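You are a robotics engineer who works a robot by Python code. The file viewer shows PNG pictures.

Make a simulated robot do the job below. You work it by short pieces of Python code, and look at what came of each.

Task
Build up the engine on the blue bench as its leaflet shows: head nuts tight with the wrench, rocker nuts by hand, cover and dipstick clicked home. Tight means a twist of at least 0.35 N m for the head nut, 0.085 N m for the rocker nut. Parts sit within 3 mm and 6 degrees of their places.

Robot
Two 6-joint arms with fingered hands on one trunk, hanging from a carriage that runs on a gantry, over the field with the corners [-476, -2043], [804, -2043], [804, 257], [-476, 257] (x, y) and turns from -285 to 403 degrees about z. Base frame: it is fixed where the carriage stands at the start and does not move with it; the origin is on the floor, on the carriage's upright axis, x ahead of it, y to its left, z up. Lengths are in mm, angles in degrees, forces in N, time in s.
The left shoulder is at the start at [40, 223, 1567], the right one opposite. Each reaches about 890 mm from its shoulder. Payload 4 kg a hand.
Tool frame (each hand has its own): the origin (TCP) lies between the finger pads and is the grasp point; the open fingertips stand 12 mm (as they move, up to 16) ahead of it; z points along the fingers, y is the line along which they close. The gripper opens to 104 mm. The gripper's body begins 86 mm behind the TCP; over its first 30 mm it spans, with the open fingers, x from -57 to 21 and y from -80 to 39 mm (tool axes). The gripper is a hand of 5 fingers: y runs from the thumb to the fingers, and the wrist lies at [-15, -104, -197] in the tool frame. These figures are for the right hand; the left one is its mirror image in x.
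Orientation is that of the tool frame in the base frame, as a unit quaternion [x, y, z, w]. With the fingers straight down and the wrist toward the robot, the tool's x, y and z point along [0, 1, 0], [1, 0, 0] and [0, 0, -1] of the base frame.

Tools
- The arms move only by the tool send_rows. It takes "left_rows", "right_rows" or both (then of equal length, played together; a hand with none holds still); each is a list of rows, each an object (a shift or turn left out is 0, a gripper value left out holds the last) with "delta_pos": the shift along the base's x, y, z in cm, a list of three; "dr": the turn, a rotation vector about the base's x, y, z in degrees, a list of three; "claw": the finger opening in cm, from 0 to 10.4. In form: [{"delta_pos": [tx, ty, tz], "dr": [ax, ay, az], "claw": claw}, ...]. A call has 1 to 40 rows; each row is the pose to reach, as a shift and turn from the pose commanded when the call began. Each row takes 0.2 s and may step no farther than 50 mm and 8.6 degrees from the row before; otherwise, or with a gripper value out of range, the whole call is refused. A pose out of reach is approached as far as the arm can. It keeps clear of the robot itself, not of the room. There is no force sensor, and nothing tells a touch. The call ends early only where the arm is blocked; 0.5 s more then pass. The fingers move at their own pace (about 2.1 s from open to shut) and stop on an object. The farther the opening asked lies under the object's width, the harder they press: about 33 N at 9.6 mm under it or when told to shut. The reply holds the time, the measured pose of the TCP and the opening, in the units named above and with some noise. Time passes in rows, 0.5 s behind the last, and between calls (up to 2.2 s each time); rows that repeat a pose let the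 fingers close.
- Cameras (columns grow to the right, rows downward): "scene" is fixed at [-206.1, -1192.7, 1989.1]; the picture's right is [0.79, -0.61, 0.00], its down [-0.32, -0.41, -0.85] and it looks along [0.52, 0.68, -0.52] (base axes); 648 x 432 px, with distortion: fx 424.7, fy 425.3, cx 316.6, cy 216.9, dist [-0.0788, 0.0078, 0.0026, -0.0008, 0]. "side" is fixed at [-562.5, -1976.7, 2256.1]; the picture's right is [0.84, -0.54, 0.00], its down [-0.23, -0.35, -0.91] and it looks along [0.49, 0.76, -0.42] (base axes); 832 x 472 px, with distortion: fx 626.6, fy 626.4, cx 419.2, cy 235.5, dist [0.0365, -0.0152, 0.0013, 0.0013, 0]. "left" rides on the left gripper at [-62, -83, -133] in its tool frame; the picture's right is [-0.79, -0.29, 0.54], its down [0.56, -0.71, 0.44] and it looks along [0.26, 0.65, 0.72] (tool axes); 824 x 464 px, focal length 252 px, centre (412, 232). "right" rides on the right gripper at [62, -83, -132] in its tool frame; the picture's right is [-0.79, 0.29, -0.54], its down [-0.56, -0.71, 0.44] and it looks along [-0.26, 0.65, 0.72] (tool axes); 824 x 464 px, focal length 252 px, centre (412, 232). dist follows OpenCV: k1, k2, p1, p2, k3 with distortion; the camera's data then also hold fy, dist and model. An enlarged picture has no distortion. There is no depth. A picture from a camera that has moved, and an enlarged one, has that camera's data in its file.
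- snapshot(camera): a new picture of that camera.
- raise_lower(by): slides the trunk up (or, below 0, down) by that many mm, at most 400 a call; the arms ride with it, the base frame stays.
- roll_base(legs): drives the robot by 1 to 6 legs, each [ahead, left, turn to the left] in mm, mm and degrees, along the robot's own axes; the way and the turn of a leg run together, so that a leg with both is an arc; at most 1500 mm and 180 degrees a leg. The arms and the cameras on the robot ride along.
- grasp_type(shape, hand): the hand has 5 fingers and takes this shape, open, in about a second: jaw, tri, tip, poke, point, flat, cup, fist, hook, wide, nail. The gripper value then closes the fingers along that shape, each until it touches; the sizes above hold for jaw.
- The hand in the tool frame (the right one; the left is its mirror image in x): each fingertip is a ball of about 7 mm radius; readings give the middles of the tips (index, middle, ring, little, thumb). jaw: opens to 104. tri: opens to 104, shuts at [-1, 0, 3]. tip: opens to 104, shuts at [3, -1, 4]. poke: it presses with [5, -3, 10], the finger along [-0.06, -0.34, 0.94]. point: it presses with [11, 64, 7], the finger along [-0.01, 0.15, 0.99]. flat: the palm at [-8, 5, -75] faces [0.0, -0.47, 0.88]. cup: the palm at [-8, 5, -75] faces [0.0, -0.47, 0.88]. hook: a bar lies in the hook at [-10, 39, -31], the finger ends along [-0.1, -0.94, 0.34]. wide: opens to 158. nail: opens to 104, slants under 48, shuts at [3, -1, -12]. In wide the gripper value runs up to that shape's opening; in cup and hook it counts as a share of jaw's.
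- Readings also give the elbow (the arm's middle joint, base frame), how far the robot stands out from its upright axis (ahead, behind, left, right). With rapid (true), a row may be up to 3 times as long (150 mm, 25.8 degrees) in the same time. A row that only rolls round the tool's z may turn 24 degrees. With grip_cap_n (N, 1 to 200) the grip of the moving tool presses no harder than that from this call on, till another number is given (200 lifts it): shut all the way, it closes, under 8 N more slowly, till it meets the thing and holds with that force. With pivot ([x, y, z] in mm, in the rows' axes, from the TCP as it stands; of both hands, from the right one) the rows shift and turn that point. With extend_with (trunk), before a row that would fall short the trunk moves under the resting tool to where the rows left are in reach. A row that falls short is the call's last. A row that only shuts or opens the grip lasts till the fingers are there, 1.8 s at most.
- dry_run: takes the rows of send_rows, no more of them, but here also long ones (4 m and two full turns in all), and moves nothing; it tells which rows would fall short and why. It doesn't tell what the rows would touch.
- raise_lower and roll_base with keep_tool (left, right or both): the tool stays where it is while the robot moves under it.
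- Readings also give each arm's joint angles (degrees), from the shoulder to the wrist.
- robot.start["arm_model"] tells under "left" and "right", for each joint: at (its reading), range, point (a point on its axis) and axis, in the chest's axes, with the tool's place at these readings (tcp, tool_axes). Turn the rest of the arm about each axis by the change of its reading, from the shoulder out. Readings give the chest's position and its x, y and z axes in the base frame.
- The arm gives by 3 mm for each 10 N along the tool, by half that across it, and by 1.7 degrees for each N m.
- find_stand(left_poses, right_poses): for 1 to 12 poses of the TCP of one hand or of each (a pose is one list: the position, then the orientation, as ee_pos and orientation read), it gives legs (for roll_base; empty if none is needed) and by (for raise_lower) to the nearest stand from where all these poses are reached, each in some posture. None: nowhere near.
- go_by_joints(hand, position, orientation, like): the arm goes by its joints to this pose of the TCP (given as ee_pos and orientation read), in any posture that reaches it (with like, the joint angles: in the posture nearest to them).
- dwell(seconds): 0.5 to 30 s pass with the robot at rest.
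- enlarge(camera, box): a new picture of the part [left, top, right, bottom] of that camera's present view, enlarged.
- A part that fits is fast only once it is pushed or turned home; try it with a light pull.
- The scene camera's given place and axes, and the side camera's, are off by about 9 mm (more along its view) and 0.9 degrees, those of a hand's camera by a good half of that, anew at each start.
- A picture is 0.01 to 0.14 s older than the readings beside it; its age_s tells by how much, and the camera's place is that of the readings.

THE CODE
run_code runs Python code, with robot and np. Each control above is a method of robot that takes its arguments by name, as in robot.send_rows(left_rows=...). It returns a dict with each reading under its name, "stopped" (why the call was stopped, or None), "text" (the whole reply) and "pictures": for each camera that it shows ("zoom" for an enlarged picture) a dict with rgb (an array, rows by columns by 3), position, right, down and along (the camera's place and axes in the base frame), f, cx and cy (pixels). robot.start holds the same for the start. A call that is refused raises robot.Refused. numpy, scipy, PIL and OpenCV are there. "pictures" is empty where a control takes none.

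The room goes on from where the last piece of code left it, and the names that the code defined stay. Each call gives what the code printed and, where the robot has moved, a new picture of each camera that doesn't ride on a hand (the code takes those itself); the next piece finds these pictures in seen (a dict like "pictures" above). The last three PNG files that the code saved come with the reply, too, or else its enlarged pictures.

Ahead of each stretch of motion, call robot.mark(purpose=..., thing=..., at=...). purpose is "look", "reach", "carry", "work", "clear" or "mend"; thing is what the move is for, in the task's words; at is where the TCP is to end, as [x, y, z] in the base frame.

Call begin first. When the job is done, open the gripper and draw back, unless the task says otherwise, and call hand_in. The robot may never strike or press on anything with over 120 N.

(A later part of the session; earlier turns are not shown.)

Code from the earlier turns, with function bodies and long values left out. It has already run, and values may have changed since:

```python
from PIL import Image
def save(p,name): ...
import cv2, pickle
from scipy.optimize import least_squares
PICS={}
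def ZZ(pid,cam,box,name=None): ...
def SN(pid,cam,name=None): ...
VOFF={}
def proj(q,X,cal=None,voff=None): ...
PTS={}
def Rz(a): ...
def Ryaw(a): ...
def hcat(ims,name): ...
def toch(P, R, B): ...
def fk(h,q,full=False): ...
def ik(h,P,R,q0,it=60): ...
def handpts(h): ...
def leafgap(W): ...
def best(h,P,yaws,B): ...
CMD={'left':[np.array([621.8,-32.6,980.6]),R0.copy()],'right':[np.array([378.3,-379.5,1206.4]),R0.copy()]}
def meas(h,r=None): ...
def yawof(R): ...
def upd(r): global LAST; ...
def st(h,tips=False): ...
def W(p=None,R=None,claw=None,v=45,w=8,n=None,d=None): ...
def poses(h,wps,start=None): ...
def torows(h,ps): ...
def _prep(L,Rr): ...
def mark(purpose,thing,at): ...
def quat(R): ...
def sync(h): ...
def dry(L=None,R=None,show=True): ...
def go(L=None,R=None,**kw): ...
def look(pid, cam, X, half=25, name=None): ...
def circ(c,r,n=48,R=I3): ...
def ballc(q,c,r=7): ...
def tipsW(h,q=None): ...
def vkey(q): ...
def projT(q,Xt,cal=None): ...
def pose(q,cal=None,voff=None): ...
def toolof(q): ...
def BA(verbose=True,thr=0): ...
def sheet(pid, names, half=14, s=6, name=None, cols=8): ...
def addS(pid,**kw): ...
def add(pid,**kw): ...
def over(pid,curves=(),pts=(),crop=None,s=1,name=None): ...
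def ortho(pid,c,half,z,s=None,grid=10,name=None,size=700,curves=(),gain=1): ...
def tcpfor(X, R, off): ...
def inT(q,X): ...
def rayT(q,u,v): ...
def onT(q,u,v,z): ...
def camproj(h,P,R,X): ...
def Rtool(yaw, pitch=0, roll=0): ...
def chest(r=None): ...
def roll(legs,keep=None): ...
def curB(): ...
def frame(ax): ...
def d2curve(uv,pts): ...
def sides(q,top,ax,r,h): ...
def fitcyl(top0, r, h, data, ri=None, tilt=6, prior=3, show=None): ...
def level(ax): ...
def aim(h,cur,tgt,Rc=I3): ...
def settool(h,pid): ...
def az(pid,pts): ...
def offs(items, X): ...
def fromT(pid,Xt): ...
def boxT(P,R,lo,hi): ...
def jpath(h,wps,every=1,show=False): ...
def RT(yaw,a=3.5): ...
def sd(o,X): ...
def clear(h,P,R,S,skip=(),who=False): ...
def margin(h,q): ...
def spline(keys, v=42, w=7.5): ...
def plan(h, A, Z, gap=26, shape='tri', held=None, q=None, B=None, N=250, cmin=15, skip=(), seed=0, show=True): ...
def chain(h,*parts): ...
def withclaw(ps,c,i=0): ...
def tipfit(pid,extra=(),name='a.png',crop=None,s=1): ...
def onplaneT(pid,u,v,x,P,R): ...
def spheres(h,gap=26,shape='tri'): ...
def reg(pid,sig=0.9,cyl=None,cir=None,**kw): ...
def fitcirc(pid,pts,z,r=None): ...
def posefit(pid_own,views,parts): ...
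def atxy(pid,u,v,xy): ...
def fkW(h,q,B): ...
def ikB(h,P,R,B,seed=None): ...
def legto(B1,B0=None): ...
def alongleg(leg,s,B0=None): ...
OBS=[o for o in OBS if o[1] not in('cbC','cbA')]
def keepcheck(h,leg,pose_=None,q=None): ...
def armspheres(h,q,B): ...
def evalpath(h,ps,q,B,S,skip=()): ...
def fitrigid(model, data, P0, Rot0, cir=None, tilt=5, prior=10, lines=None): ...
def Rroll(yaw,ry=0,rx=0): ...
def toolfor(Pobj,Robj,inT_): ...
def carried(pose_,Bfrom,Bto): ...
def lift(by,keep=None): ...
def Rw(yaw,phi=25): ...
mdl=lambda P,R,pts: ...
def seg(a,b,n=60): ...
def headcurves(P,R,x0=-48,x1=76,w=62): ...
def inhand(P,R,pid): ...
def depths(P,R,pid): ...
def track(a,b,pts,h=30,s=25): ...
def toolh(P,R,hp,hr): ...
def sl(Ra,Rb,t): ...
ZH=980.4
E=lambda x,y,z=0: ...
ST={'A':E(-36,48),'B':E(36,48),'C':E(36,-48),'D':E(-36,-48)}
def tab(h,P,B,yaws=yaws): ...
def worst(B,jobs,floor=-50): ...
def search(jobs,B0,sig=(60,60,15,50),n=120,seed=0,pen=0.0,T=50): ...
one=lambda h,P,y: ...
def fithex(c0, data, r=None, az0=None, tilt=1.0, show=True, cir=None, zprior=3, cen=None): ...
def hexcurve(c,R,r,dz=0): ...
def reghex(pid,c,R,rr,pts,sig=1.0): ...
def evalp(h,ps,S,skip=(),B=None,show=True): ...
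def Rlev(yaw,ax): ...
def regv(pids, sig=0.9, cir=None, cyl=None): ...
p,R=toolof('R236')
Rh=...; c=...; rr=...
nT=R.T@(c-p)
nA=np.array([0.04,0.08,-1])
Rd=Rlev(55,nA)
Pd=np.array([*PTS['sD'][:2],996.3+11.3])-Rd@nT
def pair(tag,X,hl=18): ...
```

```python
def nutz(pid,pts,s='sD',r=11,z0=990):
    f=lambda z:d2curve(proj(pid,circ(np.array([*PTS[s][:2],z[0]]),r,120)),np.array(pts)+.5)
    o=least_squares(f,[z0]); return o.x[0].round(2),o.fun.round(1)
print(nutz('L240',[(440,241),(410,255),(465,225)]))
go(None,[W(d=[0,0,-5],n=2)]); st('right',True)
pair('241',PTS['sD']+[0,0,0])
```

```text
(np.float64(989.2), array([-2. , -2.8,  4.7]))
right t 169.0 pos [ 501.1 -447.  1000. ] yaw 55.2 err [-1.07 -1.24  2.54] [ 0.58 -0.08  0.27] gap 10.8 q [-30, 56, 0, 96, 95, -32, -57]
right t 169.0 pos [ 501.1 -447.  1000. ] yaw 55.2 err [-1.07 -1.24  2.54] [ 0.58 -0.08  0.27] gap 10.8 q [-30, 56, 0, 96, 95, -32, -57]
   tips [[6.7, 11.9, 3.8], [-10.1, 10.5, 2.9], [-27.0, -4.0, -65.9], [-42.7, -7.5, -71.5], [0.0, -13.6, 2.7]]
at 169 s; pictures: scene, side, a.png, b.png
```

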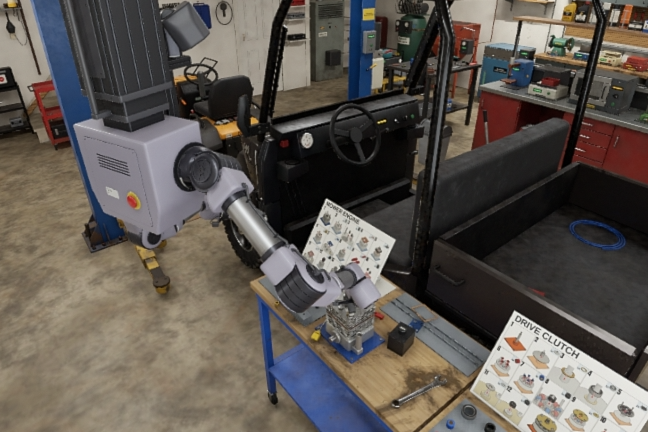

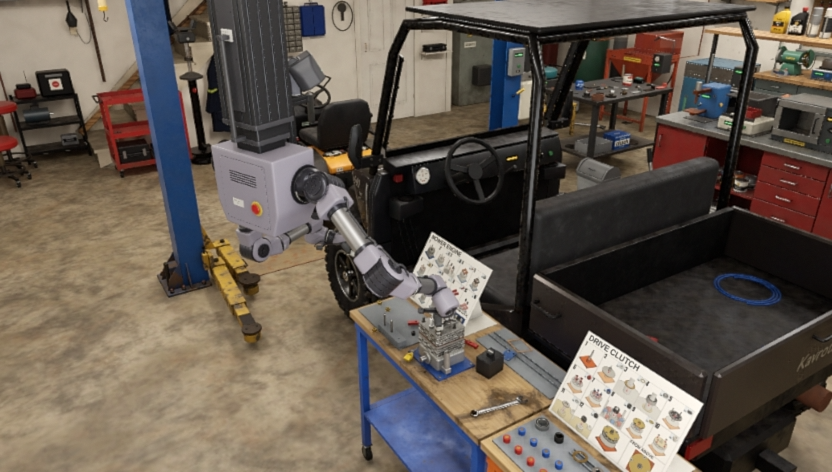

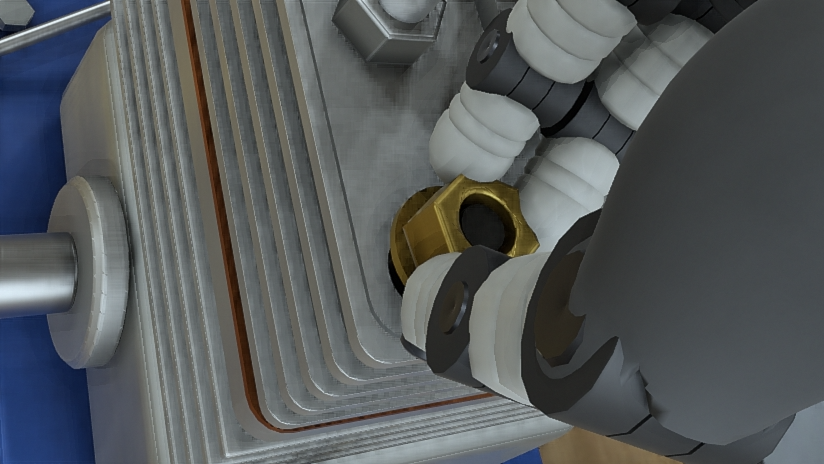

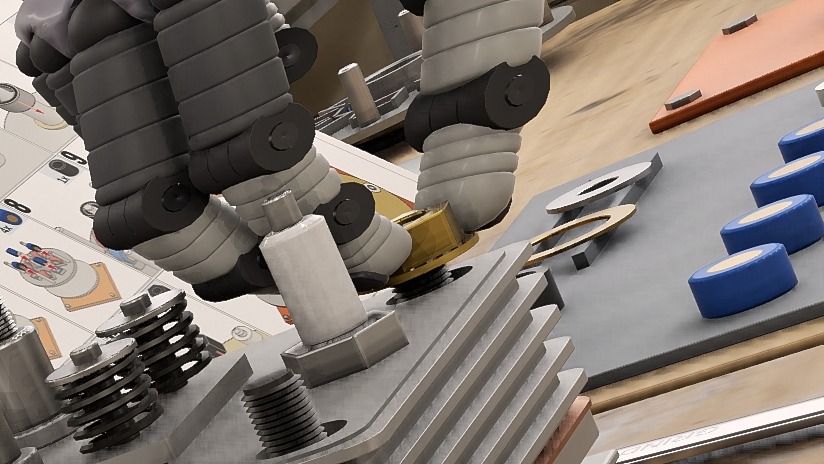

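```python
go(None,[W(d=[0,0,-5],n=2)]); st('right',True)
pair('242',PTS['sD']+[0,0,0])
```

```text
right t 169.8 pos [ 502.1 -445.9  998.5] yaw 55.2 err [-0.07 -0.14  6.04] [ 0.54 -0.19  0.27] gap 10.6 q [-30, 56, 0, 95, 95, -32, -58]
right t 169.8 pos [ 502.1 -445.9  998.5] yaw 55.2 err [-0.07 -0.14  6.04] [ 0.54 -0.19  0.27] gap 10.6 q [-30, 56, 0, 95, 95, -32, -58]
   tips [[6.7, 11.9, 3.8], [-10.3, 8.5, 2.0], [-27.0, -4.0, -65.9], [-42.7, -7.5, -71.5], [0.0, -13.6, 2.7]]
at 170 s; pictures: scene, side, a.png, b.png
```

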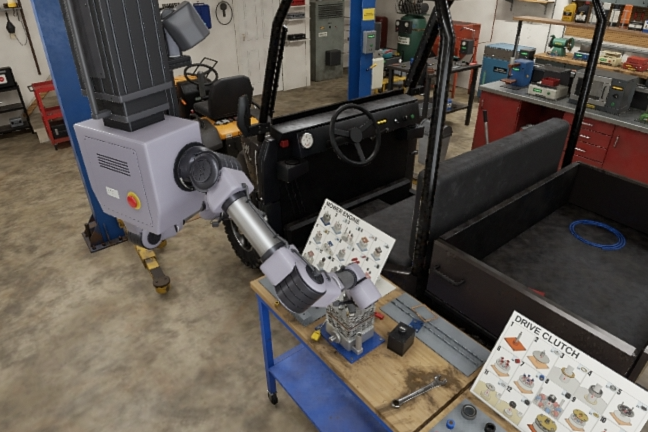

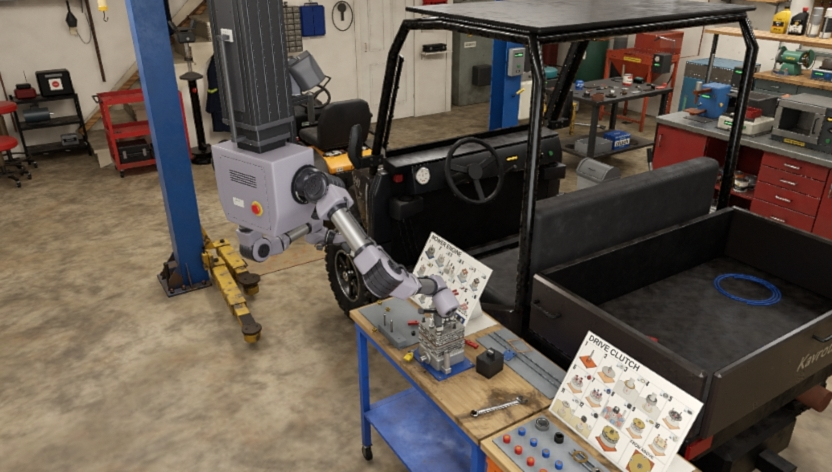

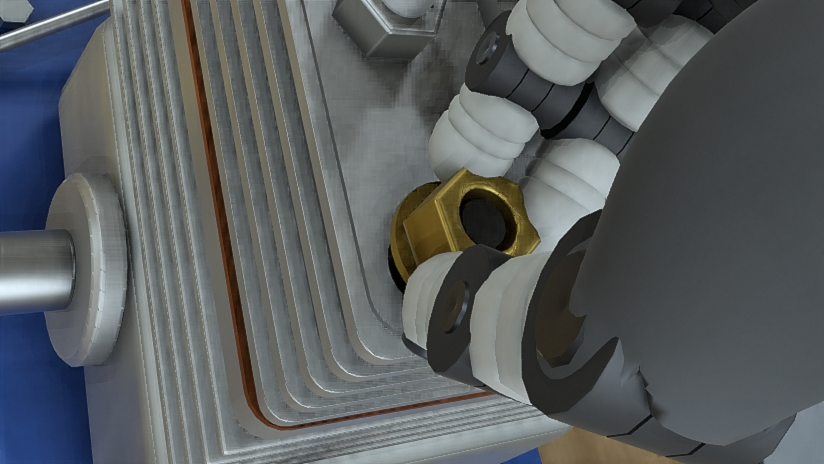

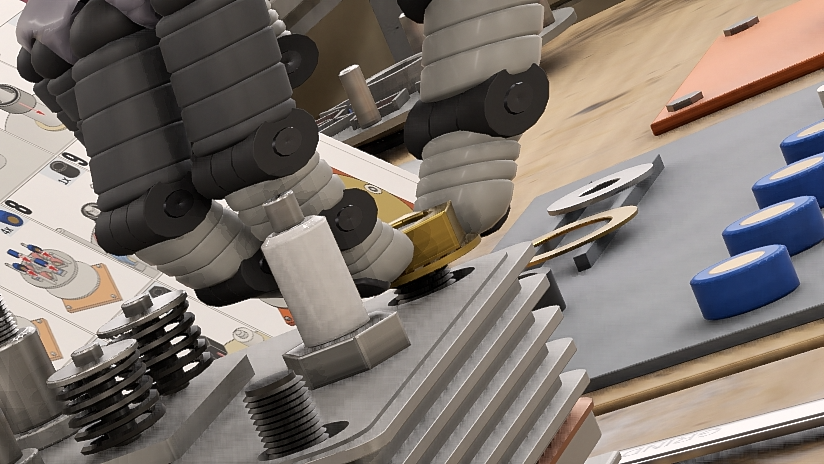

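```python
def turnrows(h,C,a,dz=0,step=8.4,start=None,claw=None):
    p0,R0_=start or CMD[h]; n=int(np.ceil(abs(a)/step-1e-9)); C=np.array([C[0],C[1],0.])
    return [(C+Rz(a*i/n)@(p0-C)+[0,0,dz*i/n],Rz(a*i/n)@R0_,claw) for i in range(1,n+1)]
mark('work','head nut',(ST['D']+[0,0,13]).tolist())
ps=turnrows('right',PTS['sD'],-60,dz=1.5); evalp('right',ps,spheres('right',12),skip=('sD',),show=False)
go(None,ps,cap=15); st('right',True)
pair('243',PTS['sD']+[0,0,0])
```

```text
min margin 11.3 max step 18 min clear -0.3
right t 171.8 pos [ 501.2 -446.1  998.5] yaw -4.8 err [-0.5   0.58  4.54] [ 0.07 -0.45  0.29] gap 9.8 q [-35, 33, 0, 102, -8, -33, 60]
right t 171.8 pos [ 501.2 -446.1  998.5] yaw -4.8 err [-0.5   0.58  4.54] [ 0.07 -0.45  0.29] gap 9.8 q [-35, 33, 0, 102, -8, -33, 60]
   tips [[5.6, 11.8, 4.0], [-9.4, 7.4, 3.9], [-27.0, -4.0, -65.9], [-42.7, -7.5, -71.5], [-1.3, -13.1, 2.9]]
at 172 s; pictures: scene, side, a.png, b.png
```

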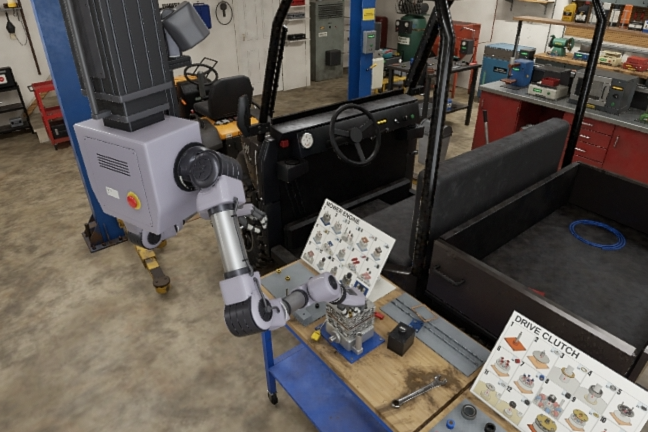

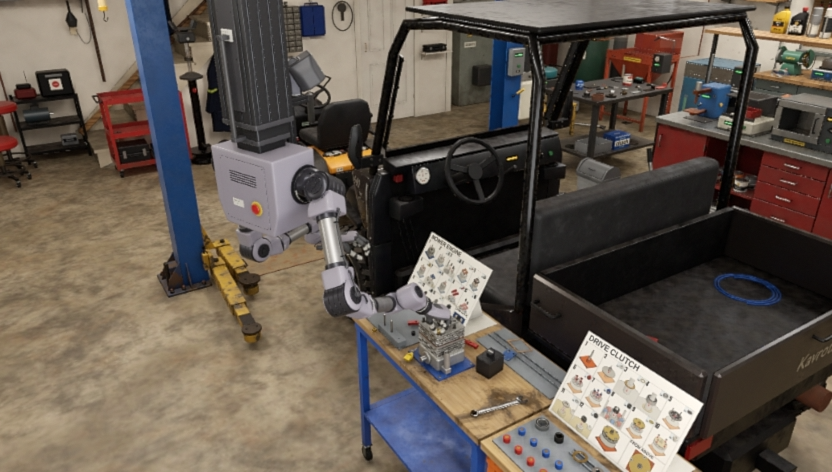

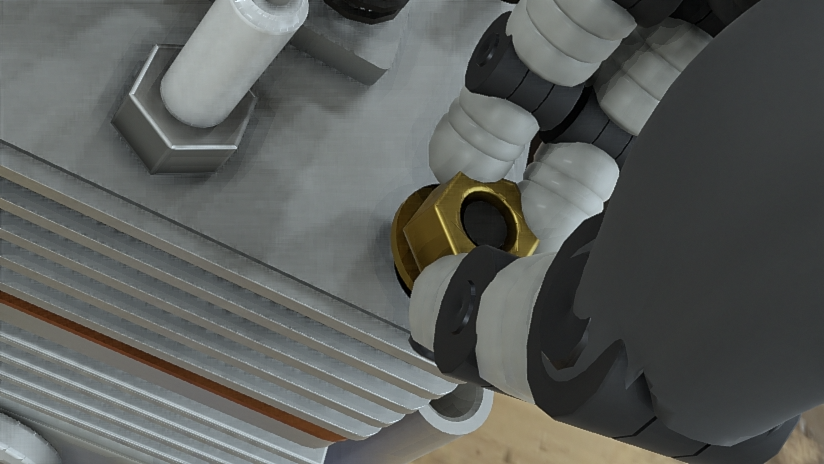

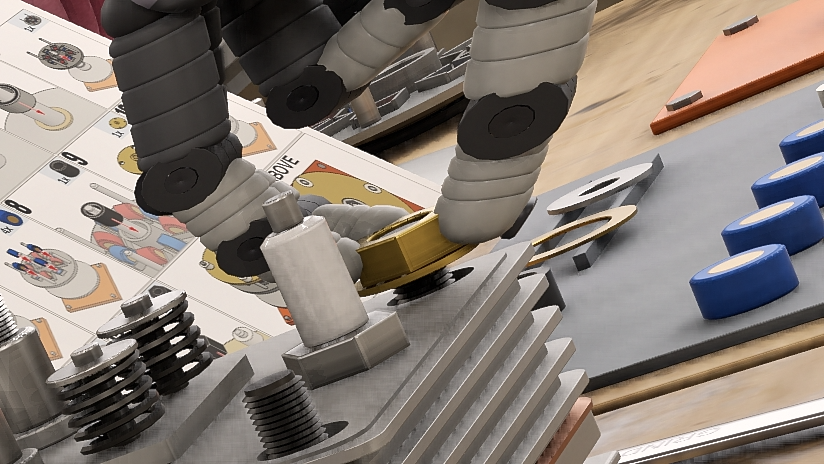

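```python
ps=turnrows('right',PTS['sD'],-67,dz=0); evalp('right',ps,spheres('right',12),skip=('sD',),show=False)
go(None,ps,cap=15); st('right',True)
pair('244',PTS['sD']+[0,0,0])
ims=[Image.fromarray(PICS[k]['rgb']).crop((350,190,510,310)).resize((640,480),Image.BICUBIC) for k in('L242','L243','L244')]
hcat(ims,'b.png')
def ymask(im):
    h=cv2.cvtColor(im,cv2.COLOR_RGB2HSV); return (h[...,0]>12)&(h[...,0]<32)&(h[...,1]>150)&(h[...,2]>35)
for k in('L241','L242','L243','L244'):
    m=ymask(PICS[k]['rgb']); print(k,[int(np.where(m[200:310,u])[0].max()+200) if m[200:310,u].any() else None for u in range(400,470,8)])
```

```text
min margin 25.9 max step 7 min clear 1.0
right t 173.9 pos [ 500.1 -446.7  998.7] yaw -71.9 err [-0.46 -0.04  4.74] [-0.18 -0.15  0.21] gap 8.9 q [-14, 13, 0, 95, -29, -84, 101]
right t 173.9 pos [ 500.1 -446.7  998.7] yaw -71.9 err [-0.46 -0.04  4.74] [-0.18 -0.15  0.21] gap 8.9 q [-14, 13, 0, 95, -29, -84, 101]
   tips [[6.1, 10.8, 4.3], [-9.4, 7.4, 3.9], [-27.0, -4.0, -65.9], [-42.7, -7.5, -71.5], [0.3, -14.4, 2.9]]
L241 [282, 278, 276, 273, 269, 265, 259, 256, 250]
L242 [284, 281, 277, 274, 270, 266, 261, 257, 254]
L243 [284, 282, 279, 274, 272, 268, 263, 259, 254]
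L244 [285, None, None, None, None, None, None, None, None]
at 174 s; pictures: scene, side, a.png, b.png
```

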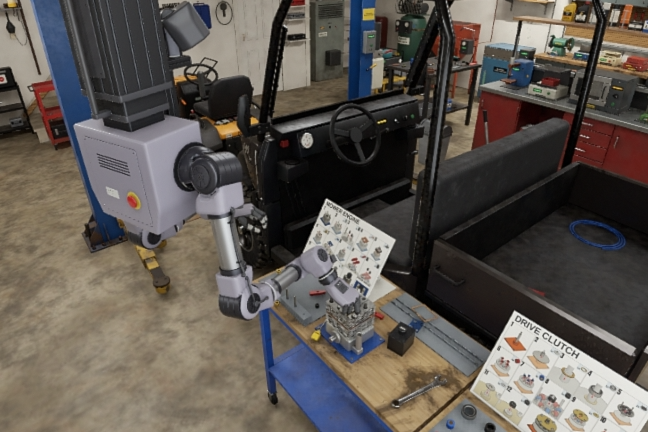

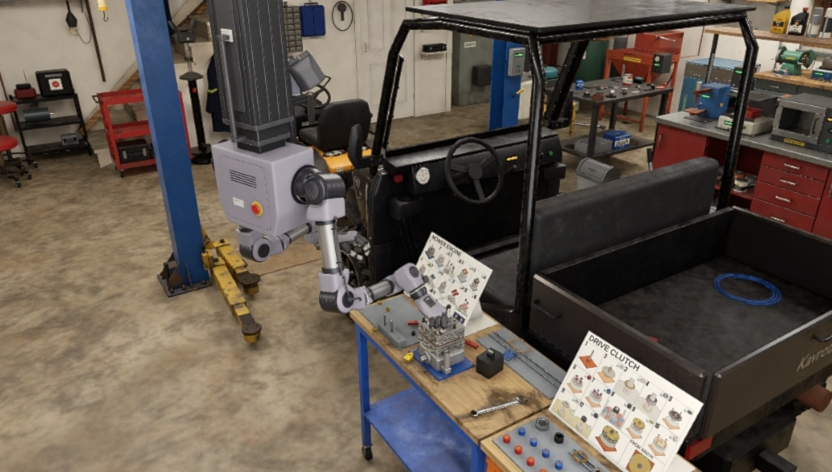

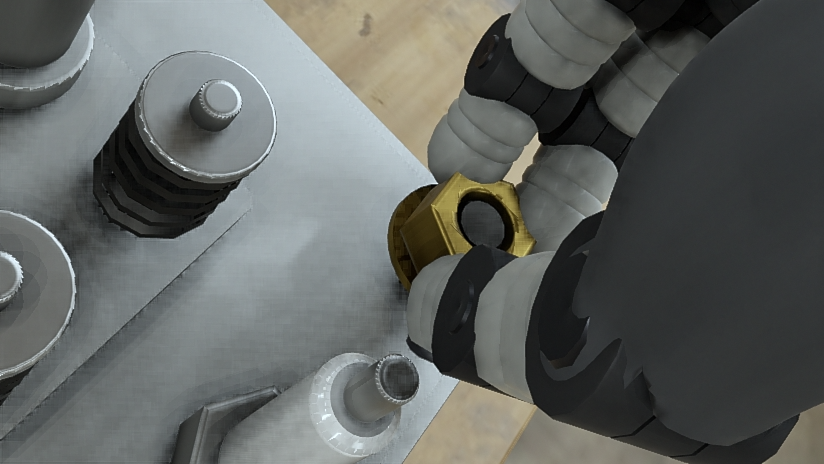

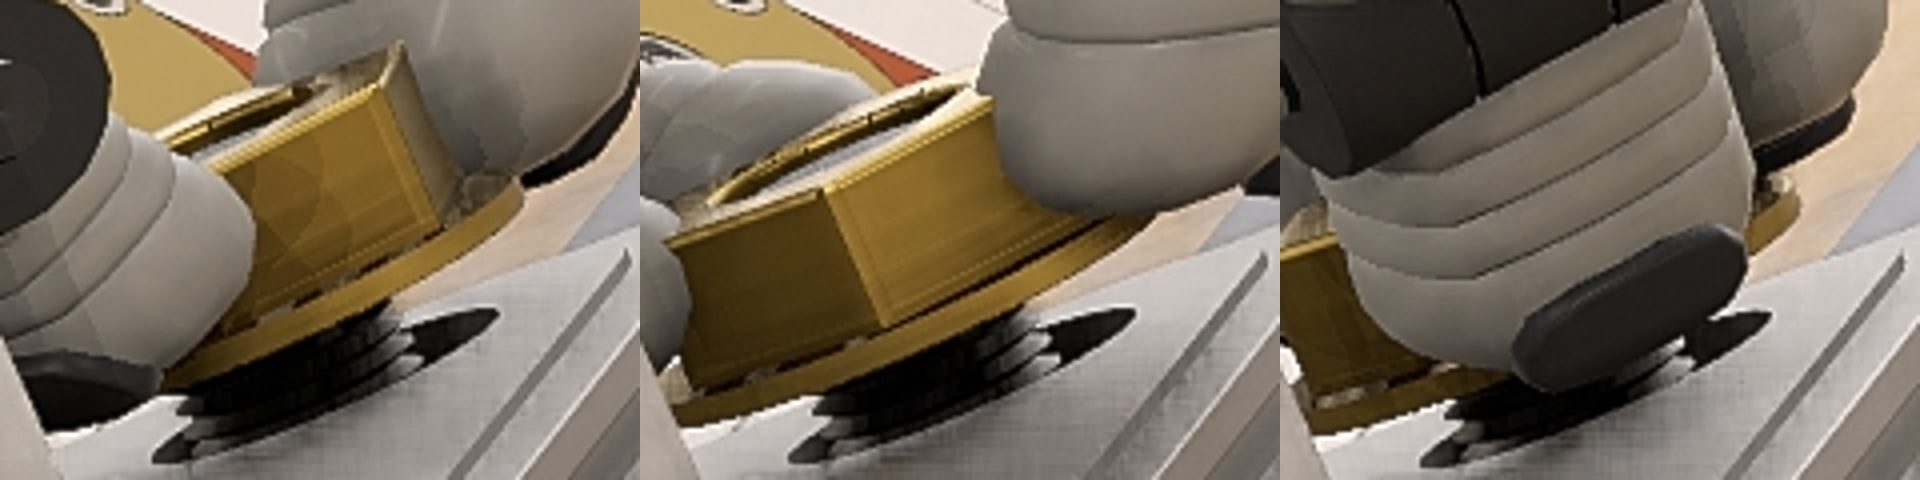

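```python
cur=(CMD['right'][0]+[0,0,3.5],CMD['right'][1])
ps=[(cur[0],cur[1],25)]+turnrows('right',PTS['sD'],127,start=cur,step=21.2)
print(dry(None,ps))
try:
    r=robot.dry_run(right_rows=torows('right',ps)); print(r['text'])
except Exception as e: print(e)
```

```text
dry(7): every row is in reach
True
every row is in reach
right fingertips at the last pose, as now bent (base frame): [[503.0, -434.0, 996.0], [514.0, -445.0, 996.0], [520.0, -471.0, 1063.0], [531.0, -483.0, 1068.0], [493.0, -458.0, 995.0]]
at 174 s; pictures: scene, side
```

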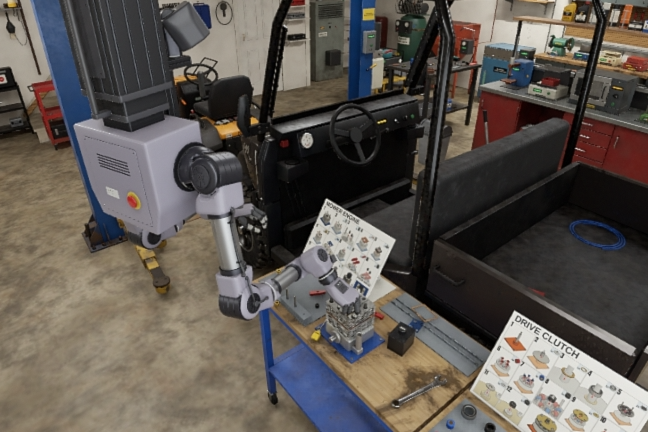

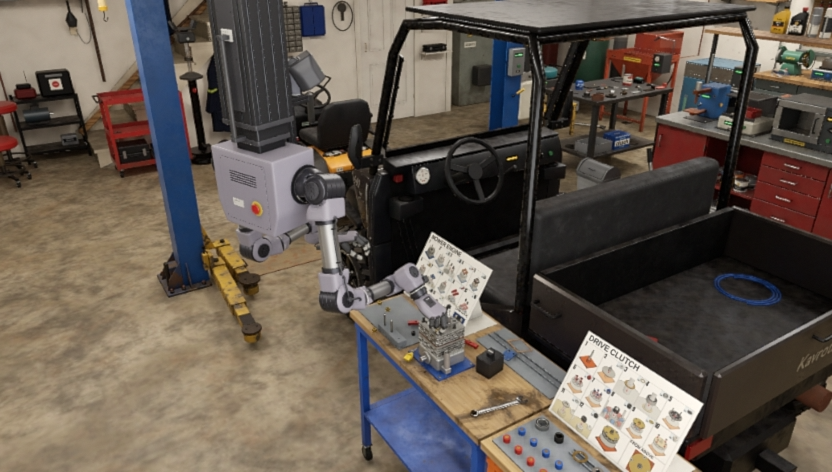

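```python
P0=CMD['right'][0]+[0,0,3.5]; print(P0)
def rollrows(P,y0,y1,claw=None,step=23.5,dz=0):
    n=int(np.ceil(abs(y1-y0)/step-1e-9)); return [(np.array(P,float)+[0,0,dz*i/n],Ryaw(y0+(y1-y0)*i/n),claw) for i in range(1,n+1)]
PD=np.array([PTS['sD'][0],PTS['sD'][1],P0[2]])
ps=[(CMD['right'][0]+[0,0,1],CMD['right'][1],24),(PD,Ryaw(-70),24)]+rollrows(PD,-70,0)
go(None,ps); st('right',True)
pair('245',PTS['sD']+[0,0,0])
```

```text
[ 500.56 -446.66  997.46]
right t 175.6 pos [ 499.8 -446.3  999.6] yaw 0.0 err [-1.34 -0.49  2.14] [-0.08 -0.41  0.  ] gap 23.1 q [-33, 35, 0, 104, 2, -38, 48]
right t 175.6 pos [ 499.8 -446.3  999.6] yaw 0.0 err [-1.34 -0.49  2.14] [-0.08 -0.41  0.  ] gap 23.1 q [-33, 35, 0, 104, 2, -38, 48]
   tips [[6.9, 19.3, 4.0], [-9.8, 19.0, 4.6], [-26.4, -7.9, -56.0], [-42.1, -10.6, -62.2], [0.3, -20.8, 3.1]]
at 176 s; pictures: scene, side, a.png, b.png
```

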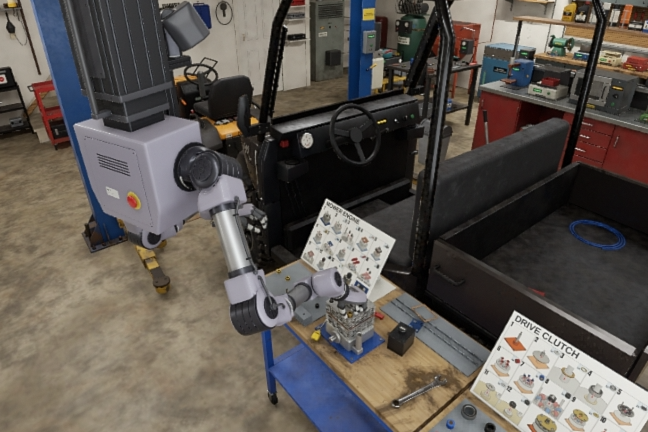

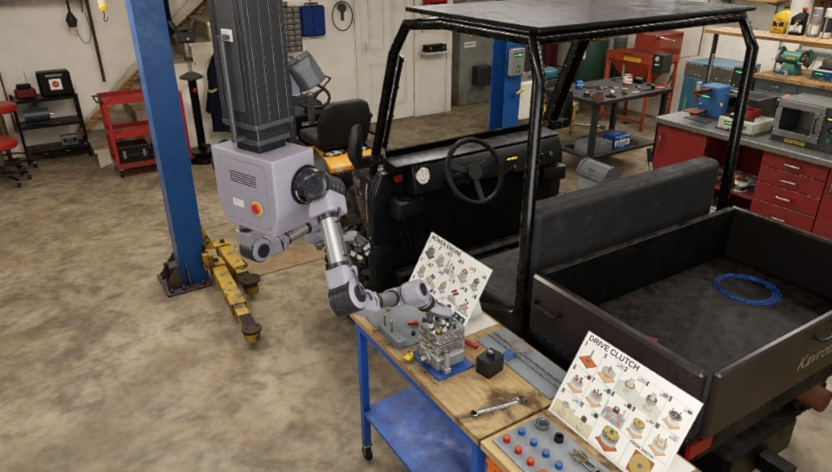

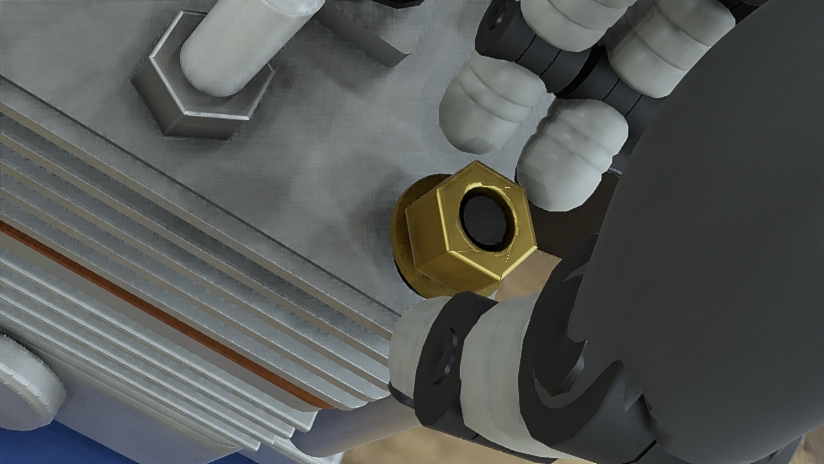

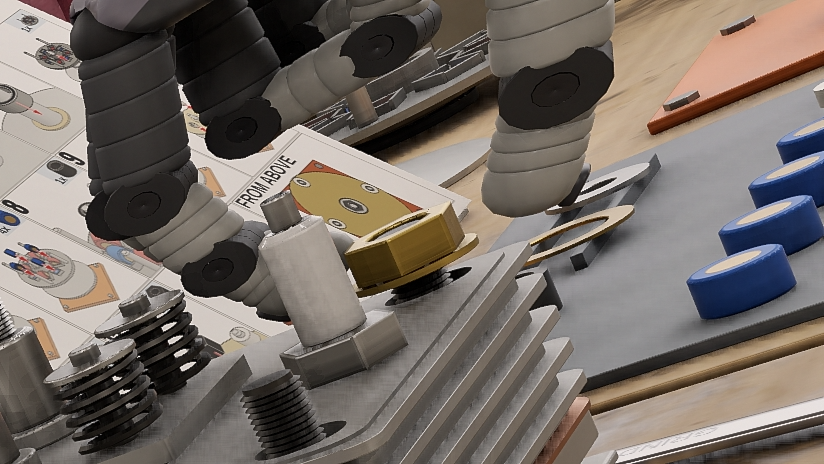

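```python
for k in('L242','L243','L245'):
    m=ymask(PICS[k]['rgb']); print(k,[int(np.where(m[200:310,u])[0].max()+200) if m[200:310,u].any() else None for u in range(400,470,8)],track(PICS['L242']['rgb'],PICS[k]['rgb'],[(345,360),(285,400)]))
add('L245',sA=(266,381),Eplug=(276,198),Ev2=(134,299),Ev1=(84,349)); regv(['L245'],cir={'L245':[(E(-36,-48,0),7.4,[(471,268),(388,304)])]})
c,Rh,rr=fithex(np.array([*PTS['sD'][:2],998]),{'L245':[(450,201),(441,215),(390,242),(345,256)]},r=9.63,tilt=2,cir={'L245':[(-11.3,11,[(408,282),(432,272),(456,259)])]})
print(c[2]-ZH)
cv=[hexcurve(c,Rh,rr),(circ(c-Rh[:,2]*11.3,11,60,Rh),(255,0,0)),(circ(E(-36,-48,0),7.4,40),(0,255,255)),(circ(PTS['sD'],4.3,40),(255,255,0))]
over('L245',cv,crop=(320,170,520,320),s=4,name='a.png')
ZZ('R246','right',[375,255,440,300],'b.png')
```

```text
L242 [284, 281, 277, 274, 270, 266, 261, 257, 254] [(0, 0, 1.0), (0, 0, 1.0)]
L243 [284, 282, 279, 274, 272, 268, 263, 259, 254] [(-1, 0, 0.97), (-1, 0, 0.96)]
L245 [284, 280, 278, 275, 270, 267, 263, 258, 254] [(-3, 0, 0.94), (-3, 0, 0.95)]
L245 off [-1.65 -0.29 -0.47] [ 0.06 -0.   -0.03] res [ 1.4  0.   0.5  0.1 -0.4 -0.4 -0.1 -0.7  2.1 -1.6]
centre [ 500.99 -445.05  997.36] az 33.6 up [0.4 0.8] r 9.63 res [-0.2  0.4  0.5 -0.4 -1.  -0.1  0.4 -0.3 -0.3  0.1 -0.2]
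16.95617145852907
at 176 s; pictures: a.png, b.png
```

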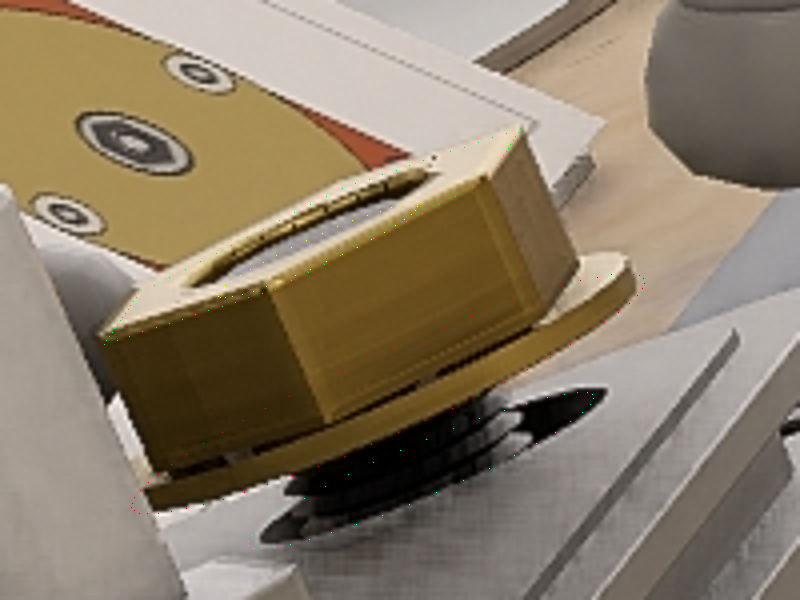

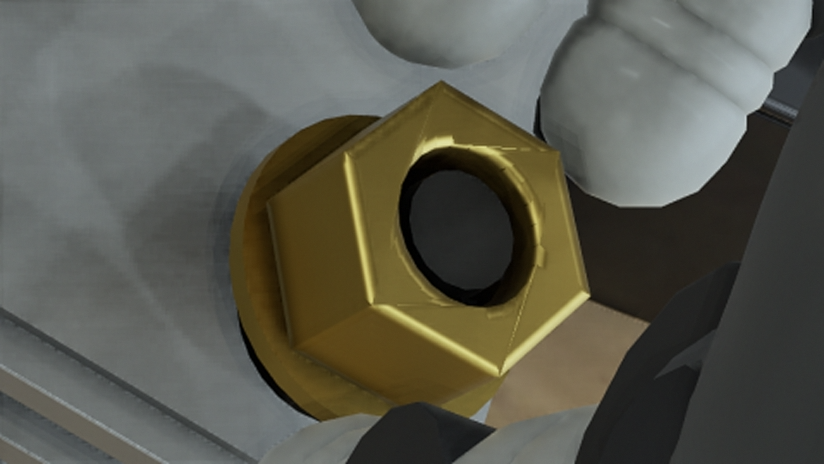

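```python
def strokes(P,ya,yb,n,ycur,pitch=1.5,op=24,last_back=None):
    ps=[]; P=np.array(P,float); y=ycur
    for i in range(n):
        if abs(y-ya)>1: ps+=rollrows(P,y,ya,None)
        ps+=[(P.copy(),Ryaw(ya),0)]+rollrows(P,ya,yb,None); ps+=[(P.copy(),Ryaw(yb),op)]; y=yb
    if last_back is not None: ps+=rollrows(P,y,last_back)
    return ps
PD=CMD['right'][0].copy()
ps=strokes(PD,56,-68,1,0); print(len(ps))
go(None,ps[:5],cap=12); st('right',True); pair('247',PTS['sD']); Image.fromarray(PICS['R247']['rgb']).save('c.png')
go(None,ps[5:]+strokes(PD,56,-68,2,-68,last_back=0),cap=12); st('right',True)
pair('248',PTS['sD'])
for k in('L245','L248'):
    m=ymask(PICS[k]['rgb']); print(k,[int(np.where(m[200:310,u])[0].max()+200) if m[200:310,u].any() else None for u in range(400,470,8)],track(PICS['L242']['rgb'],PICS[k]['rgb'],[(345,360),(285,400)]))
```

```text
11
right t 178.3 pos [ 499.2 -447.   998. ] yaw 35.6 err [-1.94 -1.19  0.54] [ 0.2  -0.36  0.31] gap 9.6 q [-35, 48, 0, 103, 48, -27, -7]
right t 178.3 pos [ 499.2 -447.   998. ] yaw 35.6 err [-1.94 -1.19  0.54] [ 0.2  -0.36  0.31] gap 9.6 q [-35, 48, 0, 103, 48, -27, -7]
   tips [[7.3, 12.5, 3.5], [-9.6, 12.2, 4.8], [-27.3, -5.9, -62.9], [-42.2, -9.4, -67.6], [-0.9, -12.3, 2.5]]
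right t 190.9 pos [ 499.4 -446.8 1000.5] yaw -0.2 err [-1.74 -0.99  3.04] [-0.08 -0.57 -0.16] gap 23.1 q [-34, 35, 0, 104, 2, -38, 48]
right t 190.9 pos [ 499.4 -446.8 1000.5] yaw -0.2 err [-1.74 -0.99  3.04] [-0.08 -0.57 -0.16] gap 23.1 q [-34, 35, 0, 104, 2, -38, 48]
   tips [[7.1, 18.8, 3.6], [-10.5, 19.1, 4.0], [-25.8, -7.2, -55.9], [-41.6, -10.6, -61.1], [0.4, -19.8, 3.3]]
L245 [284, 280, 278, 275, 270, 267, 263, 258, 254] [(-3, 0, 0.94), (-3, 0, 0.95)]
L248 [294, 292, 289, 286, 282, 278, 274, 268, 265] [(-4, 6, 0.96), (-2, 4, 0.94)]
at 191 s; pictures: scene, side, c.png, a.png, b.png
```

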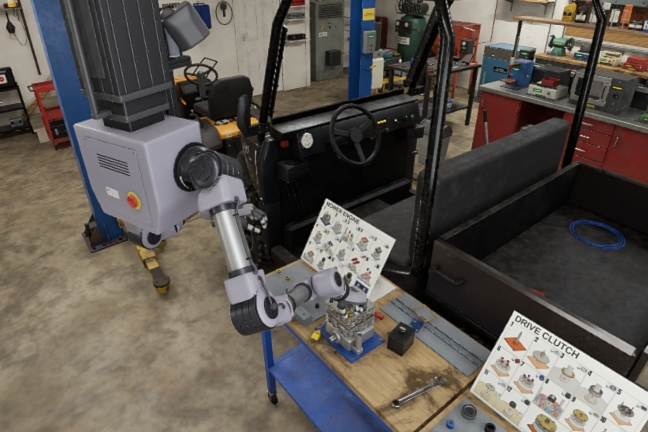

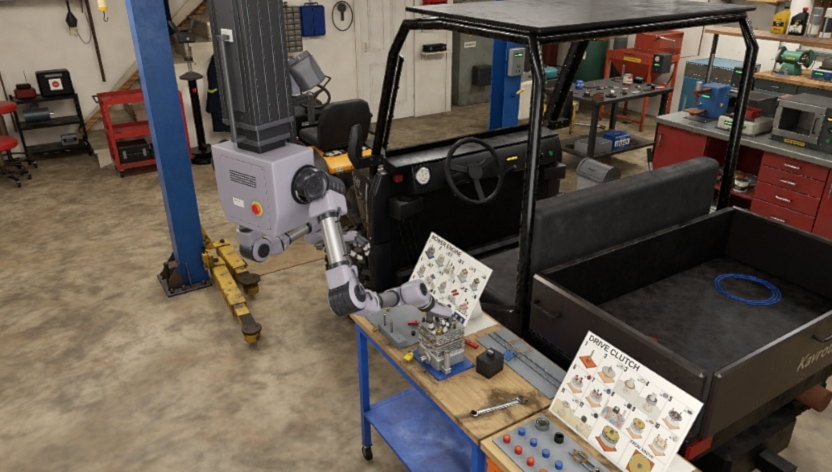

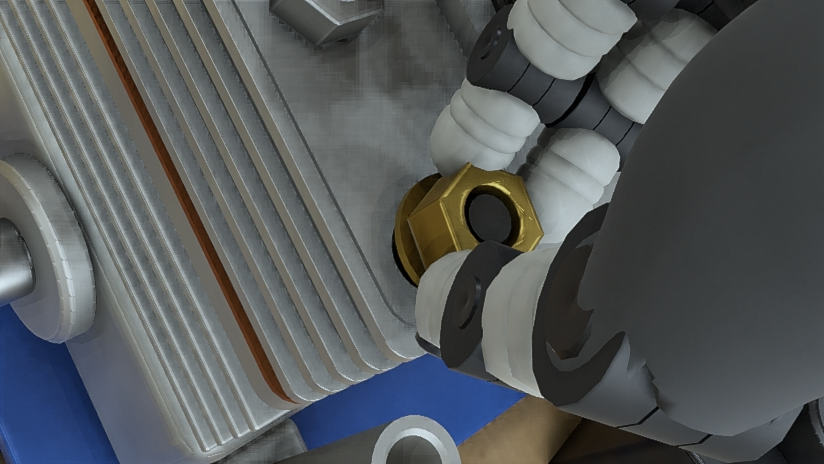

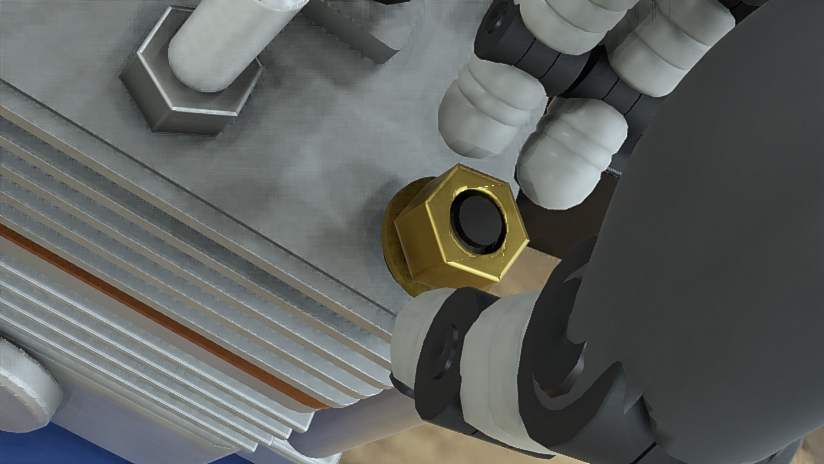

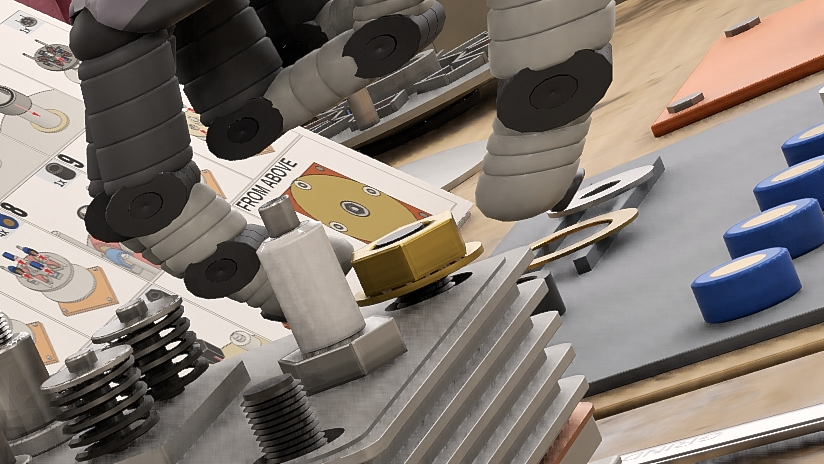

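```python
look('L249','left',E(0,0,-10),45,'a.png'); SN('R249','right','b.png')
hcat([look('S249','scene',E(0,0,0),40)['rgb'],look('D249','side',E(0,0,0),40)['rgb']],'c.png')
```

```text
at 191 s; pictures: a.png, b.png, c.png
```

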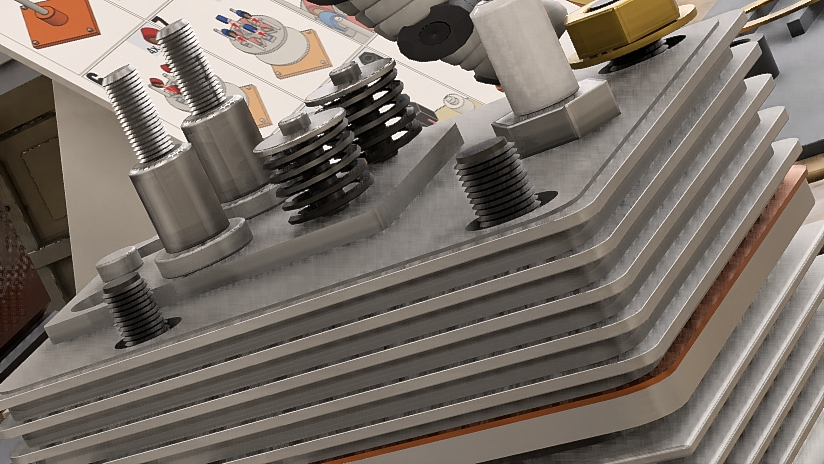

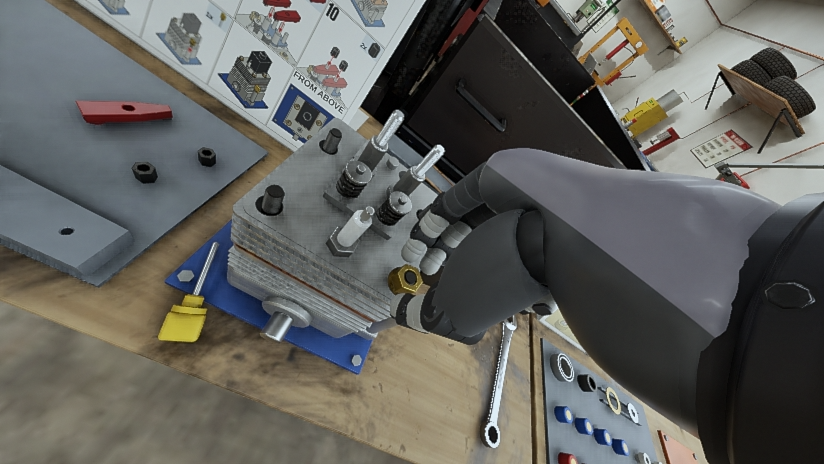

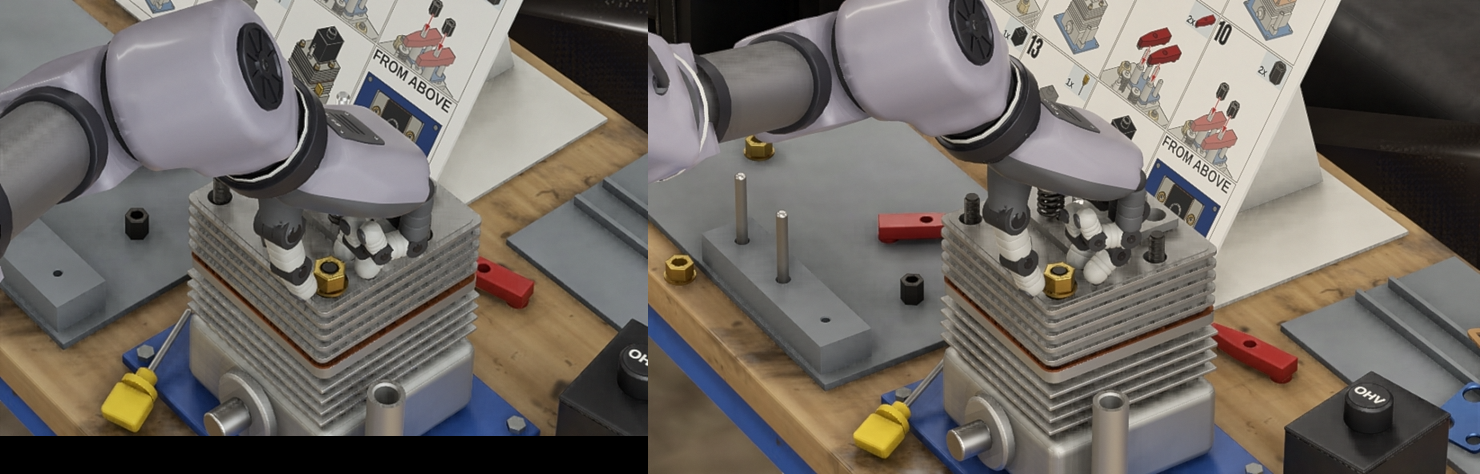

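```python
S24=spheres('right',24)
print([(y,)+clear('right',np.array([*PTS['sD'][:2],995]),Ryaw(y),S24,skip=('sD','engine'),who=True) for y in(-80,-75,-70,-60,40,45,50,56,60)])
def rollrows(P,y0,y1,claw=None,step=23.9,dz=0):
    n=int(np.ceil(abs(y1-y0)/step-1e-9)); return [(np.array(P,float)+[0,0,dz*i/n],Ryaw(y0+(y1-y0)*i/n),claw) for i in range(1,n+1)]
PD=CMD['right'][0]+[1.2,0.7,-2.8]
ps=[(PD,Ryaw(7),None)]+strokes(PD,49,-70,5,7,last_back=0)
go(None,ps,cap=12); st('right',True)
pair('250',PTS['sD'])
def nutgap(pid):
    m=ymask(PICS[pid]['rgb']); print(pid,[int(np.where(m[200:320,u])[0].max()+200) if m[200:320,u].any() else None for u in range(400,470,8)],track(PICS['L242']['rgb'],PICS[pid]['rgb'],[(345,360),(285,400)]))
nutgap('L248'); nutgap('L250')
```

```text
[(-80, np.float64(2.4), 'plug'), (-75, np.float64(4.4), 'plug'), (-70, np.float64(6.7), 'plug'), (-60, np.float64(11.8), 'plug'), (40, np.float64(2.7), 'v2'), (45, np.float64(0.9), 'v2'), (50, np.float64(-0.4), 'v2'), (56, np.float64(-0.9), 'v2'), (60, np.float64(-0.6), 'v2')]
right t 214.7 pos [ 502.  -445.1  996.1] yaw 0.4 err [-0.34  0.01  1.44] [-0.4  -0.24  0.4 ] gap 23.3 q [-32, 34, 0, 103, 2, -39, 46]
right t 214.7 pos [ 502.  -445.1  996.1] yaw 0.4 err [-0.34  0.01  1.44] [-0.4  -0.24  0.4 ] gap 23.3 q [-32, 34, 0, 103, 2, -39, 46]
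   tips [[7.2, 19.6, 3.4], [-9.4, 18.7, 3.9], [-26.1, -7.7, -55.2], [-41.8, -9.9, -61.5], [-0.2, -19.3, 2.5]]
L248 [294, 292, 289, 286, 282, 278, 274, 268, 265] [(-4, 6, 0.96), (-2, 4, 0.94)]
L250 [299, 295, 292, 289, 285, 282, 279, 273, 271] [(-6, 2, 0.94), (-2, -1, 0.93)]
at 215 s; pictures: scene, side, a.png, b.png
```

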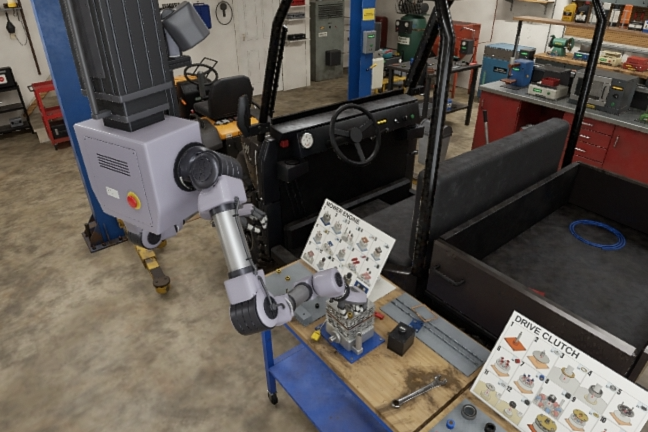

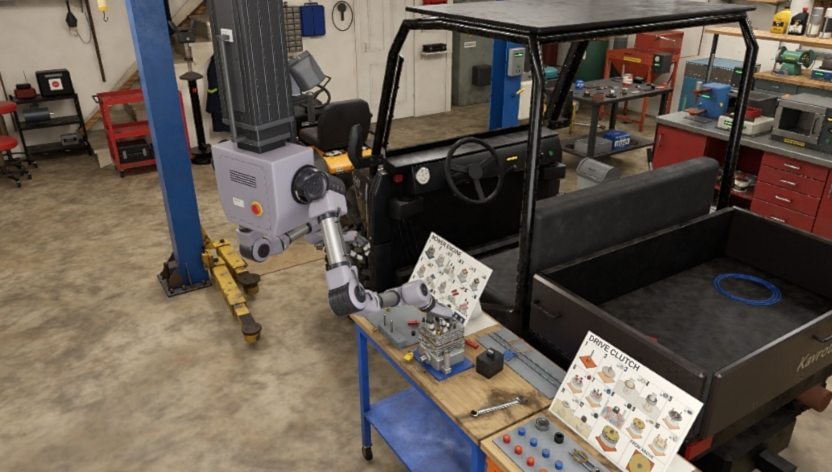

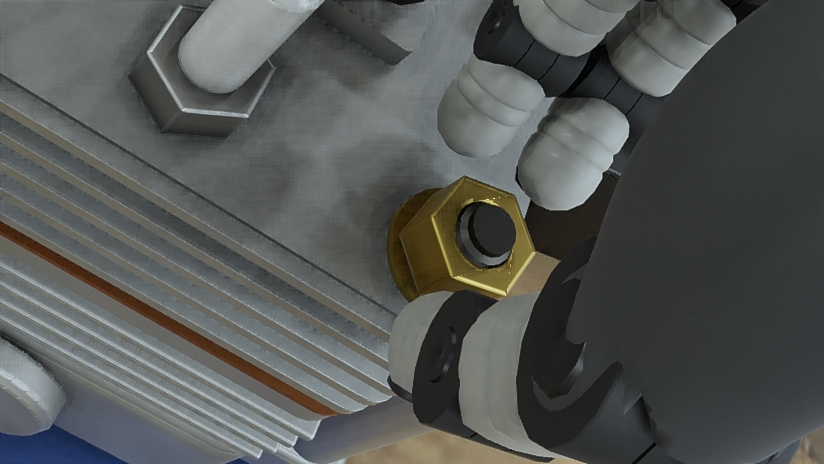

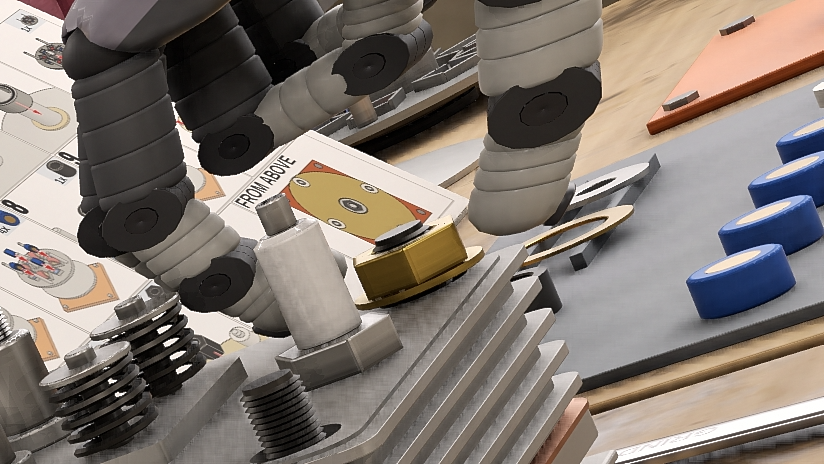

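```python
add('L250',sA=(267,380),sD=(398.5,231)); regv(['L250'])
c,Rh,rr=fithex(np.array([*PTS['sD'][:2],994]),{'L250':[(449,215),(452,225),(403,251),(352,268)]},r=9.63,tilt=1,cir={'L250':[(-11.3,11,[(408,296),(432,286),(456,274)])]})
print(c[2]-ZH-11.3)
cv=[hexcurve(c,Rh,rr),(circ(c-Rh[:,2]*11.3,11,60,Rh),(255,0,0)),(circ(E(-36,-48,0),11,60),(0,255,255)),(circ(PTS['sD'],4.3,40),(255,255,0))]
over('L250',cv,crop=(320,170,520,320),s=4,name='a.png')
```

```text
L250 off [-1.22 -0.22 -0.52] [ 0.06  0.04 -0.06] res [ 0.5 -0.2 -0.3  0.3]
centre [ 500.96 -443.98  993.86] az 43.6 up [-0.1  0.2] r 9.63 res [ 0.   0.6 -0.6 -0.7 -0.7 -0.5  0.8 -0.4 -0.4 -0.3 -0.4]
2.1601837206171233
at 215 s; pictures: a.png
```

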